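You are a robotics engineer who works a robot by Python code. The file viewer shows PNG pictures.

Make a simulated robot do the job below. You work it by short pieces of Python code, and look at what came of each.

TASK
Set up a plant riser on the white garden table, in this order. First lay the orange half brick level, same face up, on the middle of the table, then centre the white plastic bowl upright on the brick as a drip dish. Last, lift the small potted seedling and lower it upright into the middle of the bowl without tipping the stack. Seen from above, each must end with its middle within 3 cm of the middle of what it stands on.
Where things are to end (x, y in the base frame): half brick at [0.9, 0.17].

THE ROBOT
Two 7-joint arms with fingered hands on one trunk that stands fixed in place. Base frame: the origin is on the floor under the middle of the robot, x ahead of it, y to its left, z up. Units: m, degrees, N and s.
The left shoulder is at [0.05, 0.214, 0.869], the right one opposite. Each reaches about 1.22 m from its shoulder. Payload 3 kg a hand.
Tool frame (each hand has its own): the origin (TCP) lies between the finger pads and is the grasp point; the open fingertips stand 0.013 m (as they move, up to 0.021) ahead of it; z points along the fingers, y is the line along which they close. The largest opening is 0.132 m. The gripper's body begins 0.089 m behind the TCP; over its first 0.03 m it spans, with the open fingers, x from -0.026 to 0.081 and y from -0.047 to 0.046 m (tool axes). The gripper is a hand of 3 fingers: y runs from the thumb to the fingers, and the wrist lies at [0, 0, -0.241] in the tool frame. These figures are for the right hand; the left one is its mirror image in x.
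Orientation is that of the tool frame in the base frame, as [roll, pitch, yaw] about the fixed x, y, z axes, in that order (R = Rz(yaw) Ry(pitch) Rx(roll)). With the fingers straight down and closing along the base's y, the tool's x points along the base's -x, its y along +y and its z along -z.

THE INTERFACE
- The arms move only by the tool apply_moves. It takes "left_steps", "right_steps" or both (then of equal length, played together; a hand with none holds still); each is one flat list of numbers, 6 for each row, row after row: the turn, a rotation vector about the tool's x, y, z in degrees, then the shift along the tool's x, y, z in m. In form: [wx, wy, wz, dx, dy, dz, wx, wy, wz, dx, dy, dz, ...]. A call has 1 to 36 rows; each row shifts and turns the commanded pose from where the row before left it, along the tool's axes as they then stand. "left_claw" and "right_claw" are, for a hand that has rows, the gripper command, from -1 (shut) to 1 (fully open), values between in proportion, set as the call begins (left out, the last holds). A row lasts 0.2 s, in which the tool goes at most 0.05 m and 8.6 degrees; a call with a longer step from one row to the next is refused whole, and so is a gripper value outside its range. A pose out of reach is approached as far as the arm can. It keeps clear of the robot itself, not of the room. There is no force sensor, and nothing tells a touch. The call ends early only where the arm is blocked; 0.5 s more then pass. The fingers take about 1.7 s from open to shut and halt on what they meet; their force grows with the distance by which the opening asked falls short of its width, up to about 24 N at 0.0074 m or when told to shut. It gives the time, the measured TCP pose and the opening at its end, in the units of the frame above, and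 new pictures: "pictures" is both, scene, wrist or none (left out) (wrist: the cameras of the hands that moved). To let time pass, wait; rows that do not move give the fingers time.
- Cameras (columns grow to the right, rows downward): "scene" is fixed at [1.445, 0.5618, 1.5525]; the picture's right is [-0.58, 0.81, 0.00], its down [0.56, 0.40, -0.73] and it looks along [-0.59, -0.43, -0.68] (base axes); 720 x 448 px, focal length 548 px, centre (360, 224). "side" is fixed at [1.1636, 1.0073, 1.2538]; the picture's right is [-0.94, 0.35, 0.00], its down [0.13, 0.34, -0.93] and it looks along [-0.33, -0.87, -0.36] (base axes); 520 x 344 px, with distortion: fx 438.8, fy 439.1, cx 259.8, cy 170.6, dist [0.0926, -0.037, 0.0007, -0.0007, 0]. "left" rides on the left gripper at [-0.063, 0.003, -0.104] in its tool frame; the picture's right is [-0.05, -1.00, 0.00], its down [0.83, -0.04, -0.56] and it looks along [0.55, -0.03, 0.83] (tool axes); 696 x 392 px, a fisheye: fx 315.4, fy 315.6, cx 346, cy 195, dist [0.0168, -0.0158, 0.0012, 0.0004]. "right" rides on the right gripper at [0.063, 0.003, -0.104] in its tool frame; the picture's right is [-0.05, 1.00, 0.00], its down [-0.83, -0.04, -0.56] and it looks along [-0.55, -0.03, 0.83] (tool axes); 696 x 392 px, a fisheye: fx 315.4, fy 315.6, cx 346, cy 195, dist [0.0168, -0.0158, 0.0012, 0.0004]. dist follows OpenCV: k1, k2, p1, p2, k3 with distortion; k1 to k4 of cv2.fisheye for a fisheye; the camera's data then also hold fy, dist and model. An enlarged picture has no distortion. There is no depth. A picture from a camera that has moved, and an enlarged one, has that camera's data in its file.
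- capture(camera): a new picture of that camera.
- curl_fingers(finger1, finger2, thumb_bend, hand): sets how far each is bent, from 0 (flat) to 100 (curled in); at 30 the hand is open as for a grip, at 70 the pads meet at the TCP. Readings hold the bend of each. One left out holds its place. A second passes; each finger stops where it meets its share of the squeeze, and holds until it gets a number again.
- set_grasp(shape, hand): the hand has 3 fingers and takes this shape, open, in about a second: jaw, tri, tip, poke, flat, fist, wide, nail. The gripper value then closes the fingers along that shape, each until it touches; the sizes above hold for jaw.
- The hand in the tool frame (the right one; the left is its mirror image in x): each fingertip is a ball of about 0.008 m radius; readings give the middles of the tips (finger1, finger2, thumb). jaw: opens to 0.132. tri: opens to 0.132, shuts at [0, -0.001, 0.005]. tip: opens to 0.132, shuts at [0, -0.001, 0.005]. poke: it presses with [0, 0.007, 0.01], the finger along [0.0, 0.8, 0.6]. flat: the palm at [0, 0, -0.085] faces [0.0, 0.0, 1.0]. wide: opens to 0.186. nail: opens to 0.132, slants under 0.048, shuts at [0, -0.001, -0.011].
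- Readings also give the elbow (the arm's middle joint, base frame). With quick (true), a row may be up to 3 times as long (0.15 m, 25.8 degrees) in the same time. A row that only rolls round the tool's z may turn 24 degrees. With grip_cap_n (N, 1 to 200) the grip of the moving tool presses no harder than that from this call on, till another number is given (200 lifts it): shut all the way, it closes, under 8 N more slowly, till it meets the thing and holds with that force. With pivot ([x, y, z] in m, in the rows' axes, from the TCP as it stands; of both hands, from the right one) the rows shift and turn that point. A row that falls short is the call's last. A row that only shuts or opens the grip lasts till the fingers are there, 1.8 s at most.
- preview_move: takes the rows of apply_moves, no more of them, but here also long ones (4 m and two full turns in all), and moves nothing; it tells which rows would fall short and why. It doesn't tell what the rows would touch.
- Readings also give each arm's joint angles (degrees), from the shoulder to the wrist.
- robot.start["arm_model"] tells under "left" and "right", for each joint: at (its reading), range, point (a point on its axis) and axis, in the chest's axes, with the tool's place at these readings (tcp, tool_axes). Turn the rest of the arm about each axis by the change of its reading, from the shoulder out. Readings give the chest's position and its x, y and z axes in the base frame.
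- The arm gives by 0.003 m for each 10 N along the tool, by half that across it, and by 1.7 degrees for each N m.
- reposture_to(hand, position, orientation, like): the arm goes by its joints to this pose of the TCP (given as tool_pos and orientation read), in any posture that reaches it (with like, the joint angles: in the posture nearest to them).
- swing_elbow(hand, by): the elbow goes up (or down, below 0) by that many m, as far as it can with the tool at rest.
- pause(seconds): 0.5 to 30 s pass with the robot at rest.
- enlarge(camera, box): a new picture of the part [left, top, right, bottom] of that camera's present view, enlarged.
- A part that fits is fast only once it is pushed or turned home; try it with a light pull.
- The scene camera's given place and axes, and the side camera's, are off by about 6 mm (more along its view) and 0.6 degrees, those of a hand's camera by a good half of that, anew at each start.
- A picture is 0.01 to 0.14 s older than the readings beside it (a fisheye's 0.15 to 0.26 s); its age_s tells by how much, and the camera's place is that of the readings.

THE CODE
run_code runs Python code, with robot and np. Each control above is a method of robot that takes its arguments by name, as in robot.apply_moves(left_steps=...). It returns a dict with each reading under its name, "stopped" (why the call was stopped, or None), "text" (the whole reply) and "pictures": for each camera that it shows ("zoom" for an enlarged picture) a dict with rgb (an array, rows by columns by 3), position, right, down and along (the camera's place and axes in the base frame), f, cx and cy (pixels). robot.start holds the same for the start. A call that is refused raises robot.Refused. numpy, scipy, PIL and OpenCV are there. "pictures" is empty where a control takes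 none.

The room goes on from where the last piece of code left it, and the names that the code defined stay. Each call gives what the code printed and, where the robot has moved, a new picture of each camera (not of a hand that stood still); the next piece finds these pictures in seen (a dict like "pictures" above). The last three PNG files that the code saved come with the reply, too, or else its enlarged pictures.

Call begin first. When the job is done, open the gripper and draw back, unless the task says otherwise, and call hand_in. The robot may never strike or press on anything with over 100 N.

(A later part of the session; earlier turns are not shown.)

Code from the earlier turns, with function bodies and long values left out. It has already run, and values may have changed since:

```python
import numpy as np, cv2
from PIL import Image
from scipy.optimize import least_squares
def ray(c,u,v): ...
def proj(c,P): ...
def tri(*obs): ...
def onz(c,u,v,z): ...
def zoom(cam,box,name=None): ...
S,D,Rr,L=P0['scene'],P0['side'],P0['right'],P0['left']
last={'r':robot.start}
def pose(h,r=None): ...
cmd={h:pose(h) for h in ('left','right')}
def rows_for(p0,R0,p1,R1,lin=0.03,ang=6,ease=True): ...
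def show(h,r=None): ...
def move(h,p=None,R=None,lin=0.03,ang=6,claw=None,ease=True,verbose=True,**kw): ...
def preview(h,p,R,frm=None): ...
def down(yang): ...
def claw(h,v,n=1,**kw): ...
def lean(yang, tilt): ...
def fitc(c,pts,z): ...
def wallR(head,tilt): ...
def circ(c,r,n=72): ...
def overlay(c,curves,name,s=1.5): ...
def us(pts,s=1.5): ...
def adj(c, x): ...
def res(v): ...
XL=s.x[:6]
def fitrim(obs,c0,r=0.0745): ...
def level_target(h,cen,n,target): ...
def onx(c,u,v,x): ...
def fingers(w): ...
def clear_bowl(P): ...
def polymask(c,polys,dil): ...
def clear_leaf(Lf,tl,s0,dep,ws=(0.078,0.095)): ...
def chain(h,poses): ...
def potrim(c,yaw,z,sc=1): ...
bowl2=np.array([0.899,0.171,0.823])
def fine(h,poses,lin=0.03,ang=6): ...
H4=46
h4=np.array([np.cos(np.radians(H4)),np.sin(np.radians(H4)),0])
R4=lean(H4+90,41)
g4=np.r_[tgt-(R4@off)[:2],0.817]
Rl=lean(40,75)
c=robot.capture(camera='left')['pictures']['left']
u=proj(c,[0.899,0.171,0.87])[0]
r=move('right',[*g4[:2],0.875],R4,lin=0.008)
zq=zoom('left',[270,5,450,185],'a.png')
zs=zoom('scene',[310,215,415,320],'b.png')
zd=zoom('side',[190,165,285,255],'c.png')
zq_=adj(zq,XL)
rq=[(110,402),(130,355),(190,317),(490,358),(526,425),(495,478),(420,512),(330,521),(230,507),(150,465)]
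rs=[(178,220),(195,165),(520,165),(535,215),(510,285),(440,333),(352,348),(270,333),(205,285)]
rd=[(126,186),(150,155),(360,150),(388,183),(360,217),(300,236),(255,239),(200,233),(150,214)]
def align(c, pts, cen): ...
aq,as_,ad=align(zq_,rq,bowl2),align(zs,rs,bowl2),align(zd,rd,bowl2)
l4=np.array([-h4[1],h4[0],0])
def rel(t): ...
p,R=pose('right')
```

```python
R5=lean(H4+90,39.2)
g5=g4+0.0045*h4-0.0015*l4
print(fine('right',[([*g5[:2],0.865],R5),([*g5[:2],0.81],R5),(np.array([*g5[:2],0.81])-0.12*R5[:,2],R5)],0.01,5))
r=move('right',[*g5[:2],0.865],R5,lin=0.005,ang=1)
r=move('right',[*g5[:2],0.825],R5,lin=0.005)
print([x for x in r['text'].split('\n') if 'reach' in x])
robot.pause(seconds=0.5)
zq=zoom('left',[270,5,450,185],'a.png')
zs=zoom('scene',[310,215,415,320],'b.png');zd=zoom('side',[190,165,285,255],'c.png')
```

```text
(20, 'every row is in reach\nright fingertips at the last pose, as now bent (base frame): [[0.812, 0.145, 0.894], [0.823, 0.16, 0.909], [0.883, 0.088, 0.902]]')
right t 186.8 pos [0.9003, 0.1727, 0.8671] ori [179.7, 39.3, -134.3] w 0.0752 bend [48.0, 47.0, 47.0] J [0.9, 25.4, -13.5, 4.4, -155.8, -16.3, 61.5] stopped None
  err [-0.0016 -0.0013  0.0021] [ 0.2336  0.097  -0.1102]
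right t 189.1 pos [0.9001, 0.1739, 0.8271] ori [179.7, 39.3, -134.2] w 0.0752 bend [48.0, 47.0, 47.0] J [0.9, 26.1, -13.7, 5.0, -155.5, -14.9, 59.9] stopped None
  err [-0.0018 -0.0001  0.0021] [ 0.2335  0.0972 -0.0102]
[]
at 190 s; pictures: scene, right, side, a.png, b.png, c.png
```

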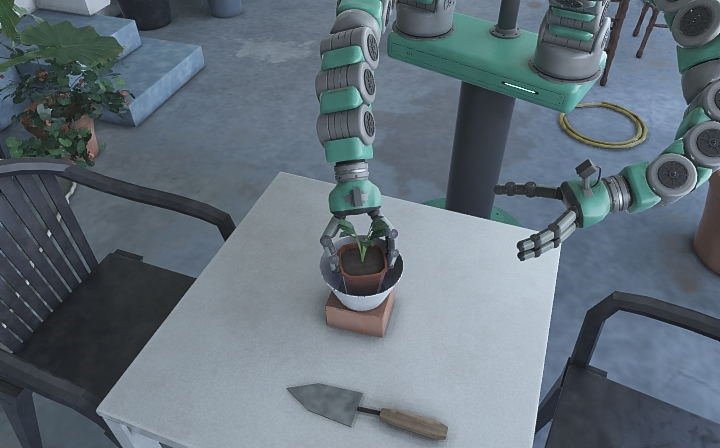

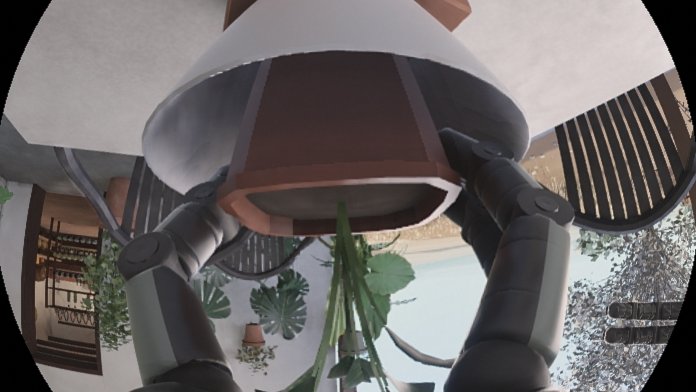

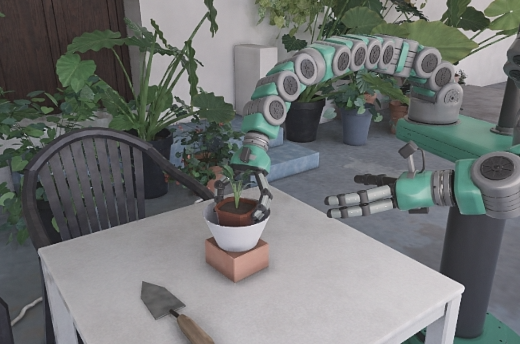

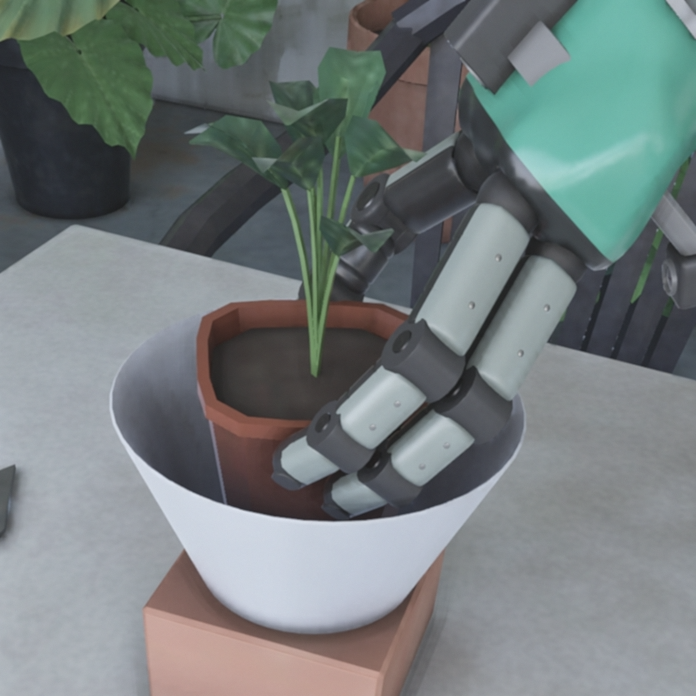

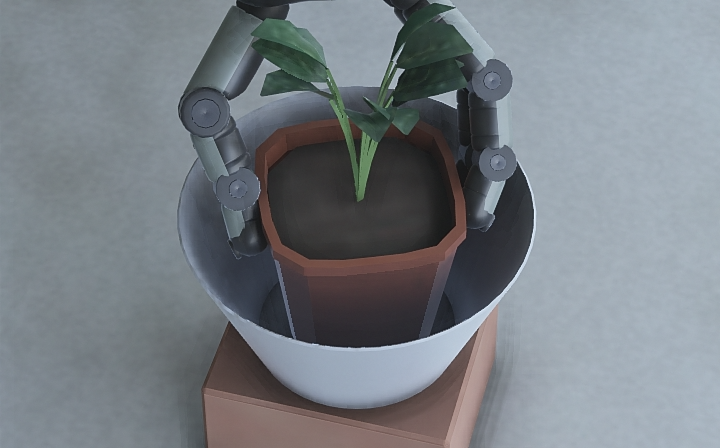

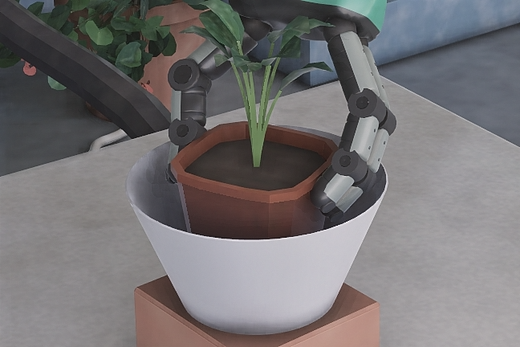

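```python
print('stem',rel(tri((aq,315,376),(as_,360,200),(ad,257,166))))
g5=g5-0.002*l4
ims=[]
for z in (0.818,0.814,0.8115):
    r=move('right',[*g5[:2],z],R5,lin=0.002)
    ims.append(zoom('left',[270,5,450,185])['rgb'])
    if r['stopped']:break
Image.fromarray(np.concatenate([im[250:660,90:560] for im in ims],1)).save('a.png')
zs=zoom('scene',[310,215,415,320],'b.png');zd=zoom('side',[190,165,285,255],'c.png')
```

```text
stem (array([0.0019, 0.0007, 0.8314]), [0.0004, 0.0003, 0.0005])
right t 190.9 pos [0.9016, 0.1727, 0.8186] ori [179.7, 39.3, -134.2] w 0.0752 bend [48.0, 47.0, 47.0] J [0.8, 26.4, -13.5, 5.0, -155.7, -14.7, 59.5] stopped None
  err [-0.0017  0.0001  0.0006] [ 0.2335  0.0972 -0.0102]
right t 192.3 pos [0.9027, 0.1721, 0.8163] ori [179.7, 39.4, -134.3] w 0.0748 bend [48.0, 47.0, 47.0] J [-1.1, 26.2, -12.2, 5.5, -154.8, -14.4, 57.7] stopped None
  err [-0.0006 -0.0005  0.0023] [ 0.3052  0.0273 -0.11  ]
right t 193.1 pos [0.9034, 0.1717, 0.8151] ori [179.6, 39.4, -134.4] w 0.0748 bend [49.0, 47.0, 47.0] J [-1.1, 26.2, -12.2, 5.5, -154.7, -14.4, 57.7] stopped None
  err [ 0.0001 -0.0009  0.0036] [ 0.3592  0.0825 -0.1466]
at 193 s; pictures: scene, right, side, a.png, b.png, c.png
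```

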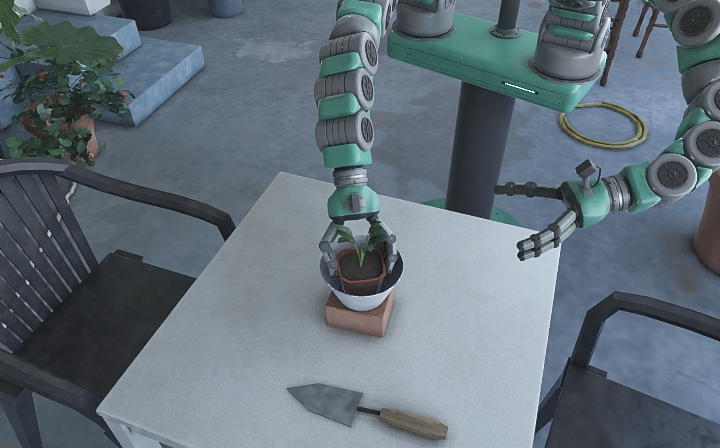

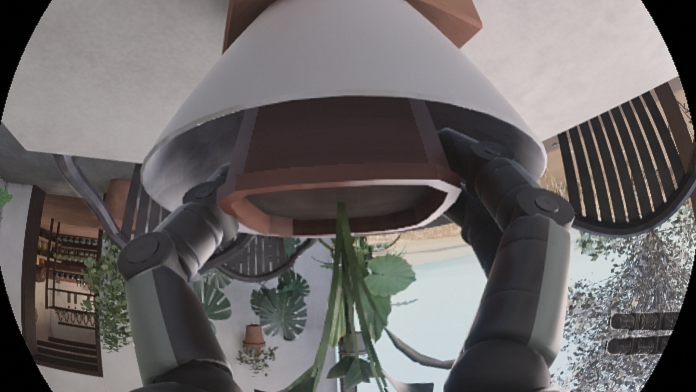

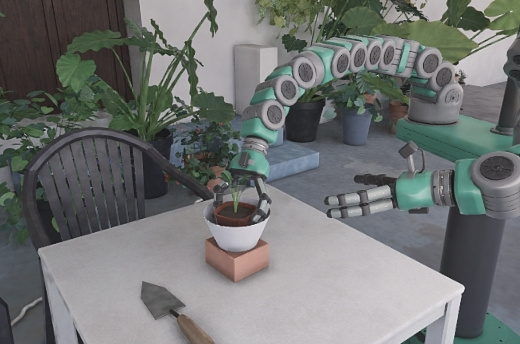

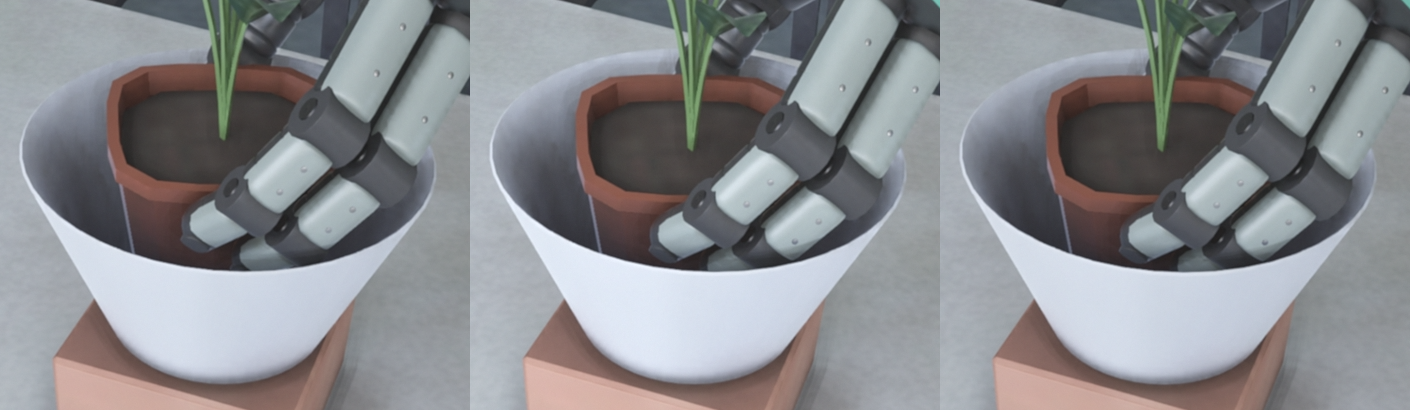

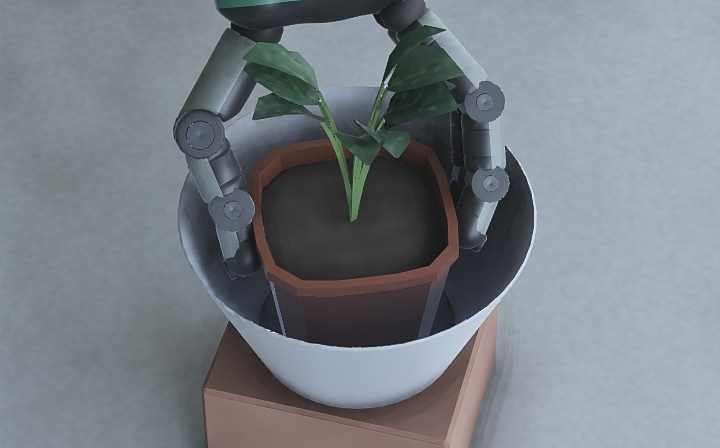

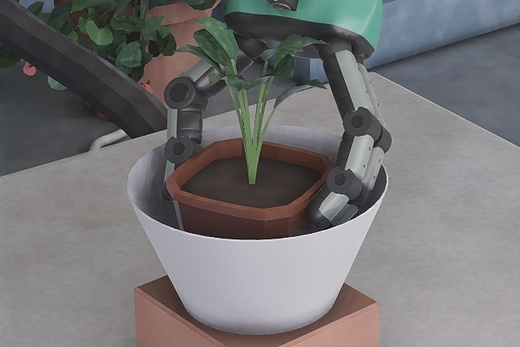

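```python
r=move('right',[*g5[:2],0.8145],R5,lin=0.002)
claw('right',0.27,3)
claw('right',0.41,3)
zq=zoom('left',[270,5,450,185],'a.png')
zs=zoom('scene',[310,215,415,320],'b.png');zd=zoom('side',[190,165,285,255],'c.png')
```

```text
right t 194.1 pos [0.9016, 0.1717, 0.8155] ori [179.5, 39.3, -134.4] w 0.0749 bend [49.0, 47.0, 47.0] J [-1.2, 26.2, -12.1, 5.5, -154.8, -14.5, 57.7] stopped None
  err [-0.0017 -0.0009  0.001 ] [ 0.3416  0.2079 -0.0836]
right t 195.6 pos [0.9018, 0.1716, 0.8155] ori [179.7, 39.3, -134.4] w 0.0825 bend [46.0, 45.0, 45.0] J [-1.3, 26.2, -12.1, 5.5, -154.8, -14.4, 57.7] stopped None
[[0.0116, 0.0482, 0.0046], [-0.0127, 0.0499, 0.0047], [0.001, -0.0512, 0.0043]]
right t 197.3 pos [0.9026, 0.1741, 0.8174] ori [179.5, 39.4, -134.4] w 0.0909 bend [43.0, 42.0, 43.0] J [-1.4, 26.2, -12.0, 5.5, -154.8, -14.5, 57.8] stopped None
[[0.0117, 0.0519, 0.007], [-0.0118, 0.0536, 0.005], [0.0004, -0.0534, 0.0048]]
at 197 s; pictures: scene, right, side, a.png, b.png, c.png
```

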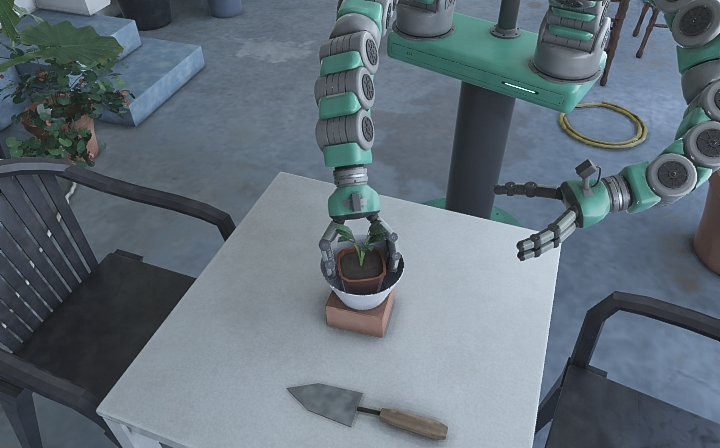

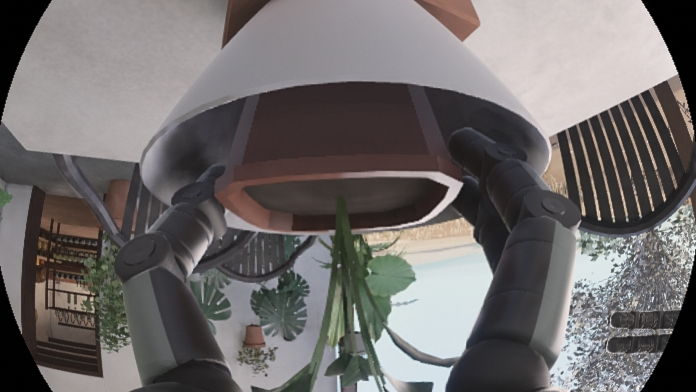

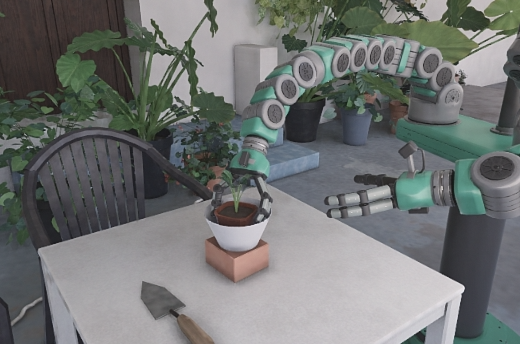

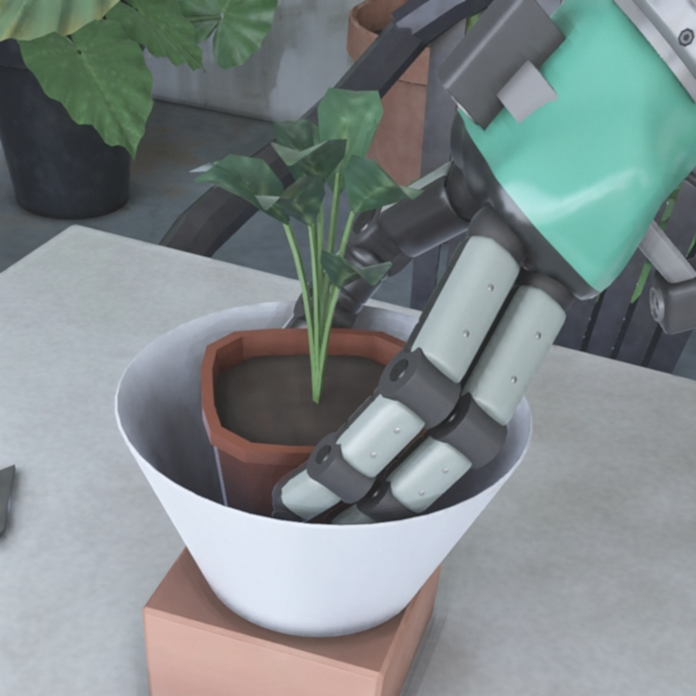

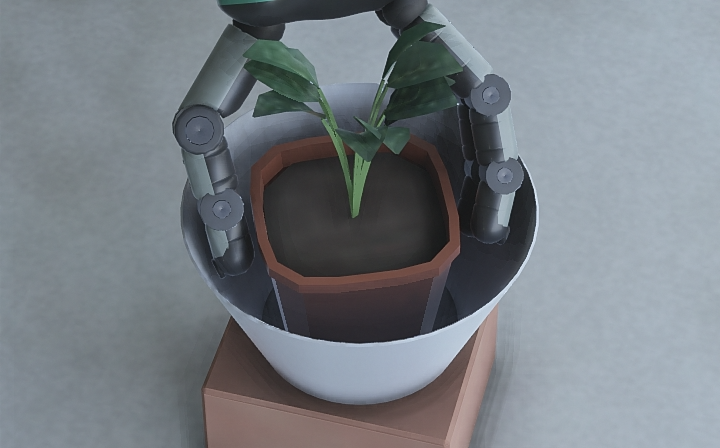

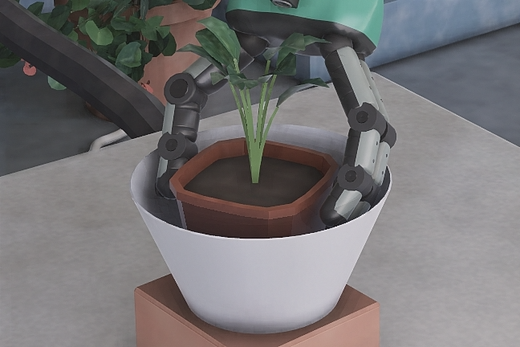

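```python
claw('right',0.30,3)
im0=zoom('scene',[310,215,415,320])['rgb']
p,R=cmd['right'];d=np.array([0,0,1.])-0.4*h4
r=move('right',p+0.008*d,R,lin=0.003)
im1=zoom('scene',[310,215,415,320])['rgb']
Image.fromarray(np.concatenate([im0[:,150:570],im1[:,150:570]],1)).save('b.png')
zq=zoom('left',[270,5,450,185],'a.png')
```

```text
right t 198.6 pos [0.9022, 0.1716, 0.8159] ori [179.8, 39.4, -134.2] w 0.0829 bend [45.0, 45.0, 45.0] J [-1.3, 26.2, -12.1, 5.5, -154.8, -14.4, 57.7] stopped None
[[0.0123, 0.0488, 0.0056], [-0.0126, 0.0499, 0.0063], [-0.0003, -0.0504, 0.0036]]
right t 200.0 pos [0.9007, 0.1706, 0.8229] ori [179.7, 39.4, -134.2] w 0.085 bend [44.0, 44.0, 45.0] J [-1.0, 25.7, -12.3, 5.8, -154.0, -14.4, 57.4] stopped None
  err [-0.0004  0.0003  0.0004] [ 0.3052  0.0275 -0.01  ]
at 200 s; pictures: scene, right, side, b.png, a.png
```

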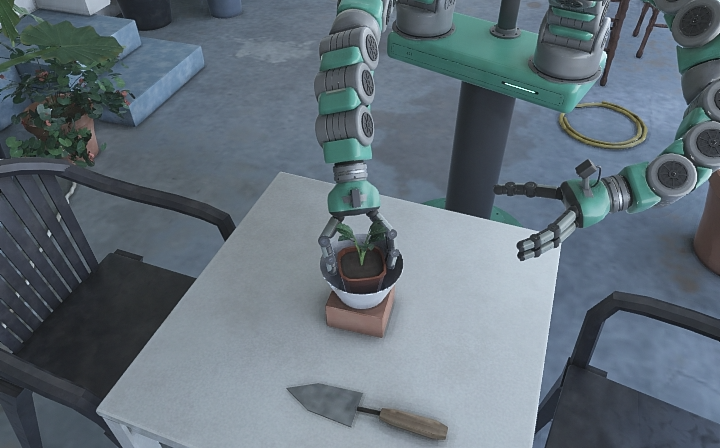

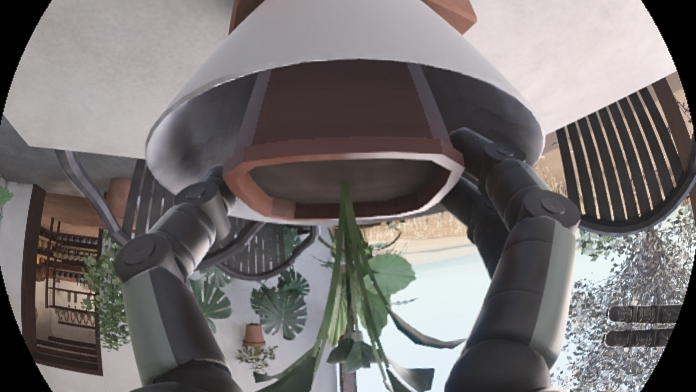

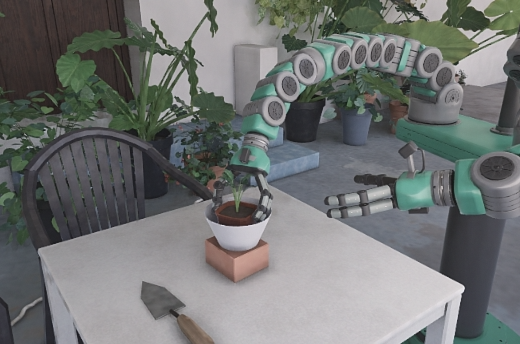

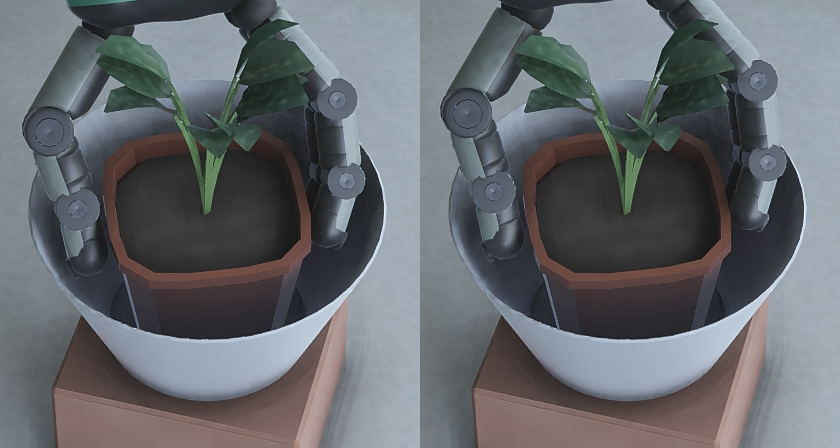

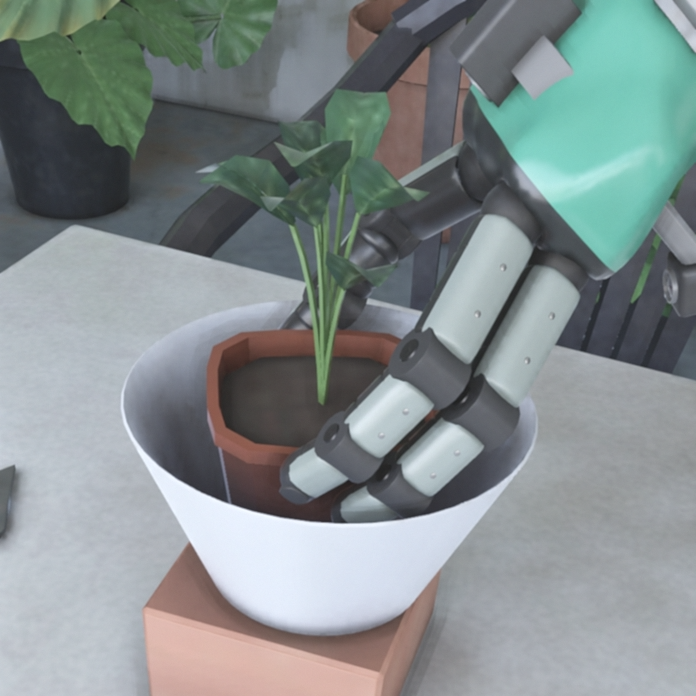

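```python
p,R=cmd['right']
r=move('right',p+0.005*d,R,lin=0.003)
claw('right',0.39,2)
im0=zoom('scene',[310,215,415,320])['rgb']
p,R=cmd['right']
r=move('right',p+0.012*d,R,lin=0.004)
claw('right',0.6,2)
im1=zoom('scene',[310,215,415,320])['rgb']
Image.fromarray(np.concatenate([im0[:,150:570],im1[:,150:570]],1)).save('b.png')
zq=zoom('left',[270,5,450,185],'a.png')
```

```text
right t 201.2 pos [0.8996, 0.1677, 0.8297] ori [179.7, 39.4, -134.2] w 0.085 bend [44.0, 44.0, 45.0] J [-0.8, 25.4, -12.4, 6.1, -153.4, -14.4, 57.1] stopped None
  err [-0.0001 -0.0012  0.0022] [ 0.3052  0.0275 -0.01  ]
right t 202.0 pos [0.8997, 0.1677, 0.8298] ori [179.7, 39.4, -134.2] w 0.0899 bend [42.0, 43.0, 44.0] J [-0.8, 25.4, -12.4, 6.0, -153.4, -14.4, 57.1] stopped None
[[0.0117, 0.0543, 0.0056], [-0.0123, 0.0527, 0.0062], [0.0004, -0.0538, 0.0039]]
right t 203.7 pos [0.8958, 0.1651, 0.8418] ori [179.7, 39.4, -134.2] w 0.0899 bend [42.0, 43.0, 44.0] J [-0.4, 24.8, -12.6, 6.5, -152.2, -14.4, 56.6] stopped None
  err [-0.0006 -0.0003  0.0023] [ 0.3052  0.0275 -0.01  ]
right t 204.6 pos [0.8959, 0.1651, 0.8417] ori [179.7, 39.4, -134.2] w 0.1051 bend [38.0, 38.0, 39.0] J [-0.4, 24.8, -12.6, 6.5, -152.2, -14.4, 56.6] stopped None
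[[0.0122, 0.0593, 0.0065], [-0.0122, 0.0606, 0.006], [-0.0002, -0.0614, 0.004]]
at 205 s; pictures: scene, right, side, b.png, a.png
```

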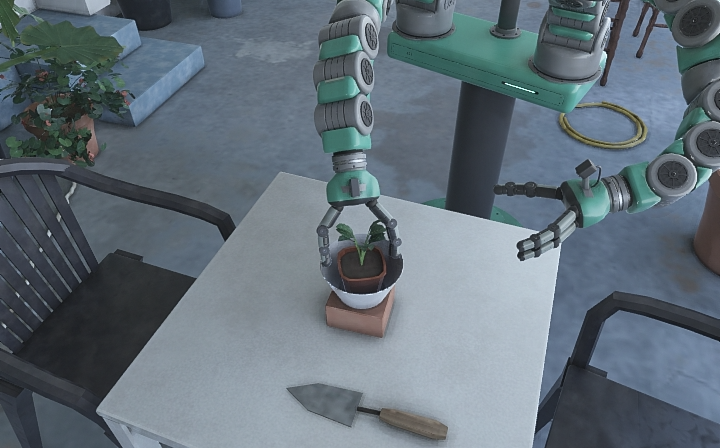

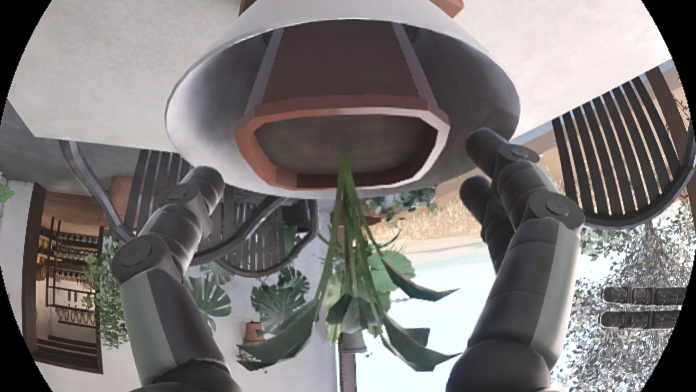

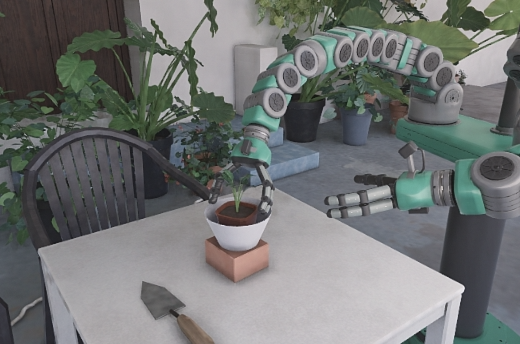

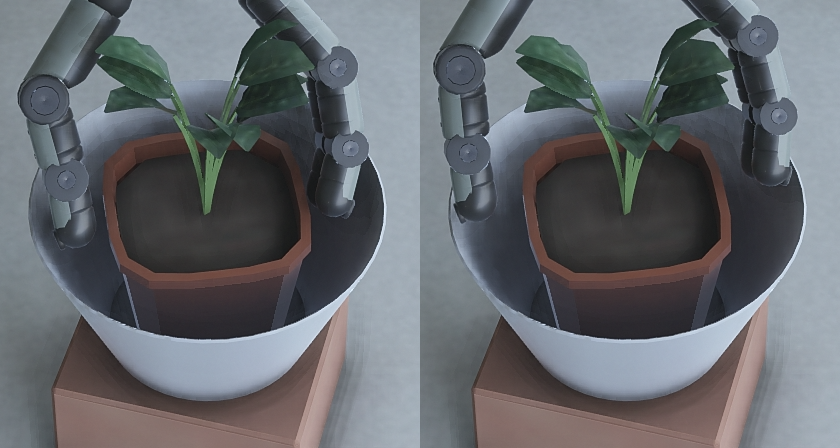

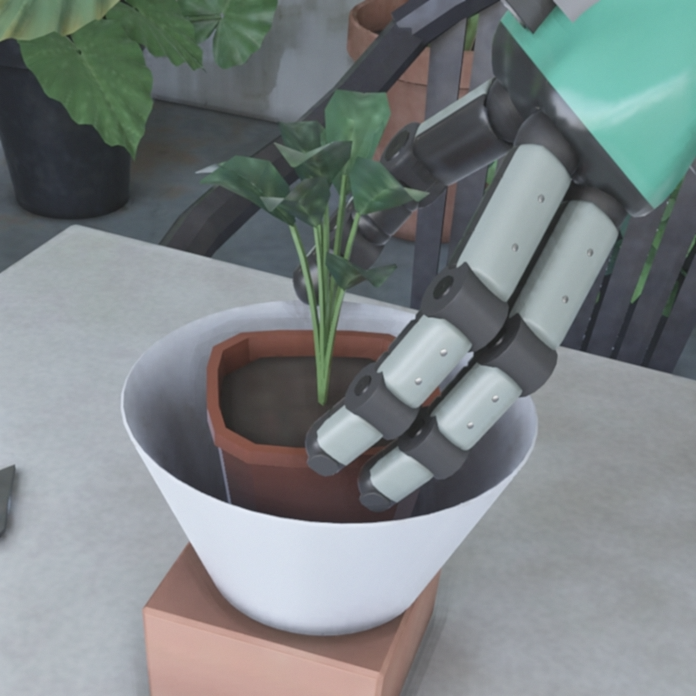

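```python
p,R=cmd['right']
pa=p+0.015*(np.array([0,0,1.])-0.6*h4)
pb=pa+0.05*np.array([0,0,1.])-0.075*h4
print(fine('right',[(pa,R),(pb,R),([0.74,-0.12,1.02],R)],0.03,5))
r=move('right',pa,R,lin=0.005)
r=move('right',pb,R,lin=0.012,claw=0.8)
r=move('right',[0.74,-0.12,1.02],R,lin=0.025,claw=1,grip_cap_n=200)
print([x for x in r['text'].split('\n') if 'reach' in x])
zs=zoom('scene',[295,215,435,345],'b.png');zd=zoom('side',[180,160,300,290],'c.png')
```

```text
(15, 'every row is in reach\nright fingertips at the last pose, as now bent (base frame): [[0.693, -0.083, 1.01], [0.705, -0.069, 1.025], [0.785, -0.161, 1.018]]')
right t 206.1 pos [0.8886, 0.1595, 0.8557] ori [179.8, 39.4, -134.2] w 0.1051 bend [38.0, 38.0, 39.0] J [0.7, 23.7, -13.2, 7.4, -149.6, -14.2, 55.2] stopped None
  err [-0.0015  0.0006  0.0012] [ 0.2513 -0.028  -0.0733]
right t 208.4 pos [0.8377, 0.1044, 0.9056] ori [179.7, 39.4, -134.3] w 0.1198 bend [34.0, 34.0, 34.0] J [7.4, 17.6, -17.4, 13.6, -125.5, -13.1, 37.4] stopped None
  err [-0.0003 -0.0006  0.0011] [ 0.3052  0.0273 -0.11  ]
right t 211.5 pos [0.7385, -0.1197, 1.021] ori [179.7, 39.4, -134.2] w 0.132 bend [30.0, 30.0, 28.0] J [15.5, 8.9, -9.6, 21.8, -117.6, -17.7, 6.6] stopped None
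  err [-0.0015  0.0003  0.001 ] [ 0.3052  0.0275 -0.01  ]
[]
at 211 s; pictures: scene, right, side, b.png, c.png
```

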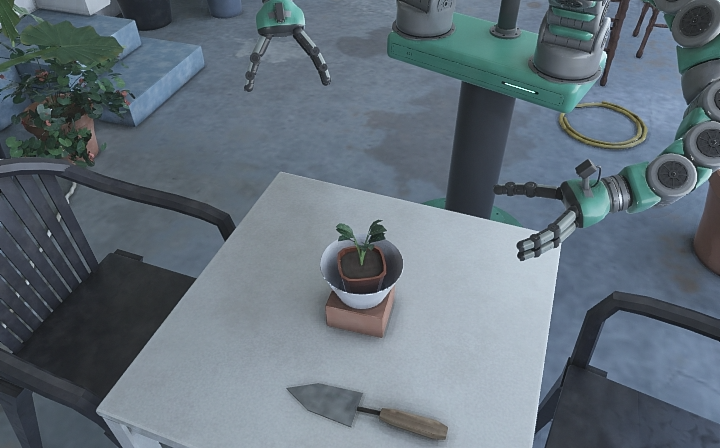

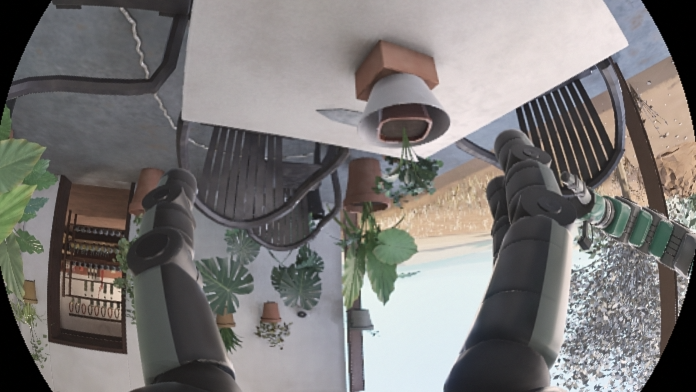

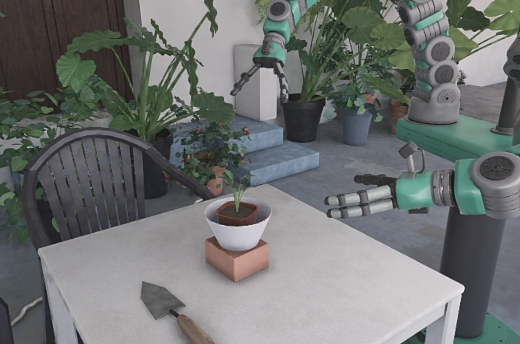

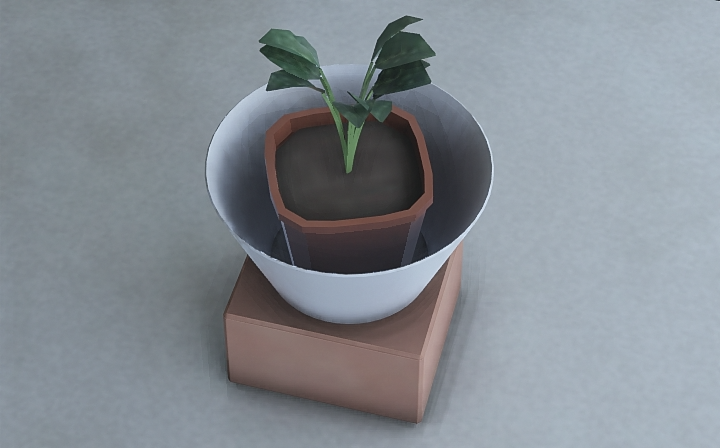

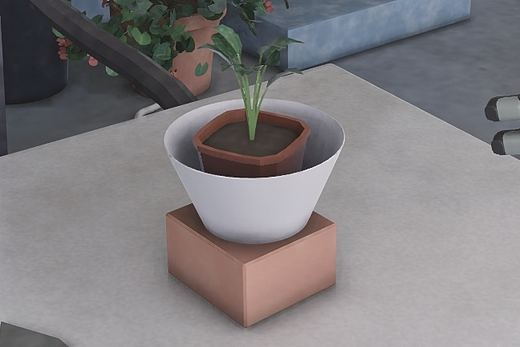

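```python
r=move('left',[0.66,0.44,1.03],lean(50,50),lin=0.025)
robot.pause(seconds=3)
zs=zoom('scene',[295,215,435,345],'b.png');zd=zoom('side',[180,160,300,290],'c.png')
o=fitrim([(zs,[(206,170),(230,108),(470,112),(493,172),(470,228),(415,262),(345,273),(280,262),(226,224)]),(zd,[(164,138),(190,110),(315,108),(344,135),(320,165),(255,178),(195,169)])],[0.9,0.17,0.82]);print('bowl',o)
st=tri((zs,349,172),(zd,252,140));print('pot',st)
b=[tri((zs,225,314),(zd,167,213)),tri((zs,420,356),(zd,245,265)),tri((zs,462,245),(zd,335,224))];print(b)
bm=(b[0][0]+b[2][0])/2;print('brick',bm)
print('offsets',np.linalg.norm(bm[:2]-[0.9,0.17]),np.linalg.norm((o[0]-bm)[:2]),np.linalg.norm((st[0]-o[0])[:2]))
now=robot.capture(camera='scene')['pictures']['scene']['rgb']
Image.fromarray(np.concatenate([S['rgb'],now],0)).save('a.png')
```

```text
left t 213.7 pos [0.6593, 0.4404, 1.0312] ori [179.5, 50.2, 139.2] w 0.1316 bend [30.0, 30.0, 29.0] J [26.5, 10.0, 16.0, 20.7, 26.2, 20.3, -8.1] stopped None
  err [-0.0007  0.0004  0.0012] [ 0.1146 -0.3602 -0.4164]
bowl (array([0.8966, 0.1708, 0.8236]), array([-0.0191,  0.0039,  0.9998]), np.float64(1.1196657585635998), np.float64(3.302865889230625))
pot (array([0.8999, 0.1729, 0.8211]), [0.0024, 0.0024])
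[(array([0.967 , 0.1396, 0.7477]), [0.0018, 0.0018]), (array([0.9292, 0.2402, 0.7477]), [0.002, 0.002]), (array([0.8472, 0.2154, 0.7496]), [0.0034, 0.0034])]
brick [0.9071 0.1775 0.7487]
offsets 0.010353844259204782 0.012478146933341878 0.0039559890477439364
at 217 s; pictures: scene, left, side, b.png, c.png, a.png
```

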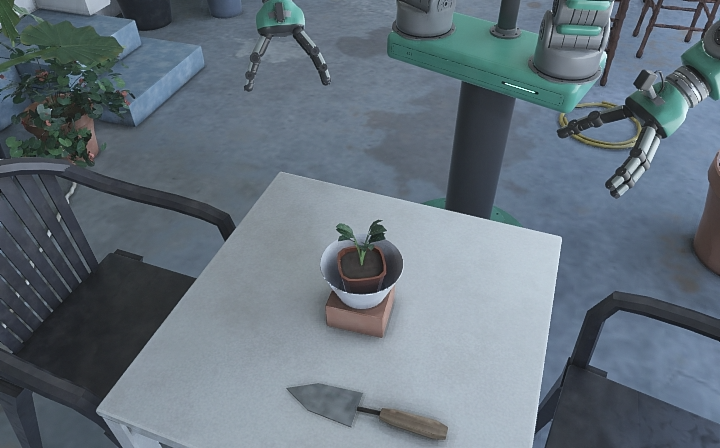

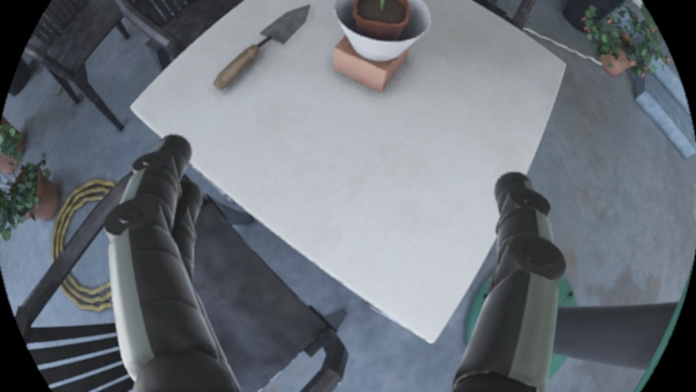

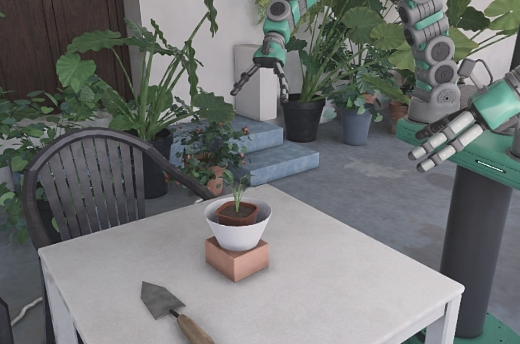

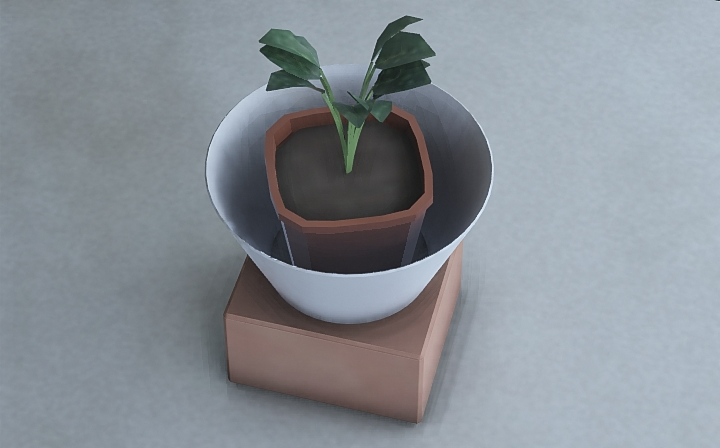

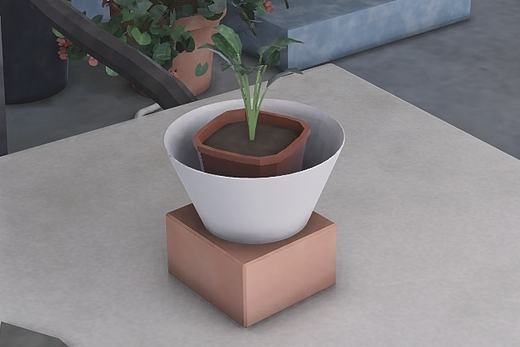

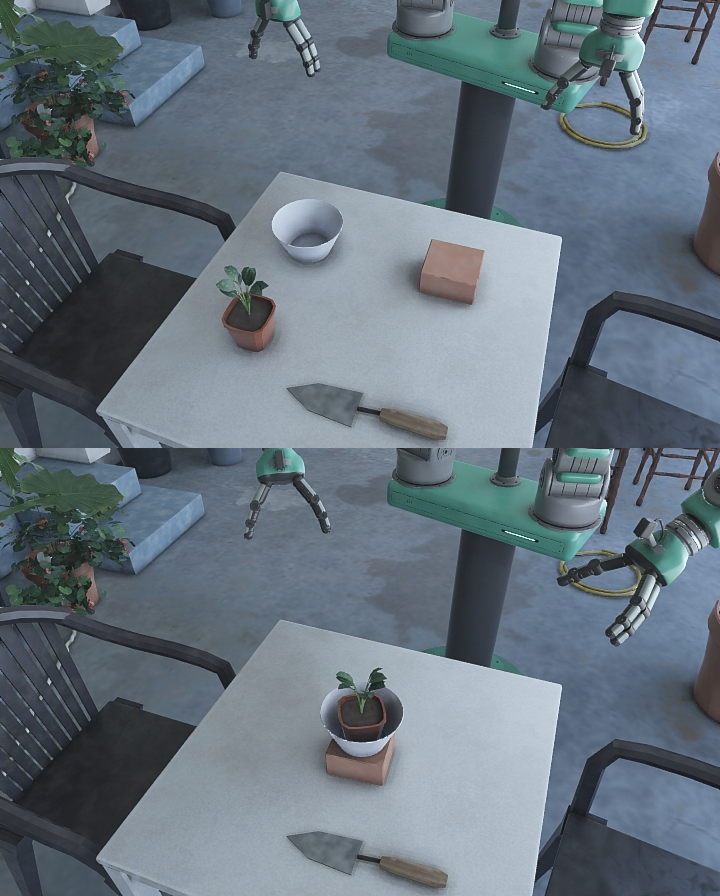

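Request:
hand_in()

```text
Handed in.
```

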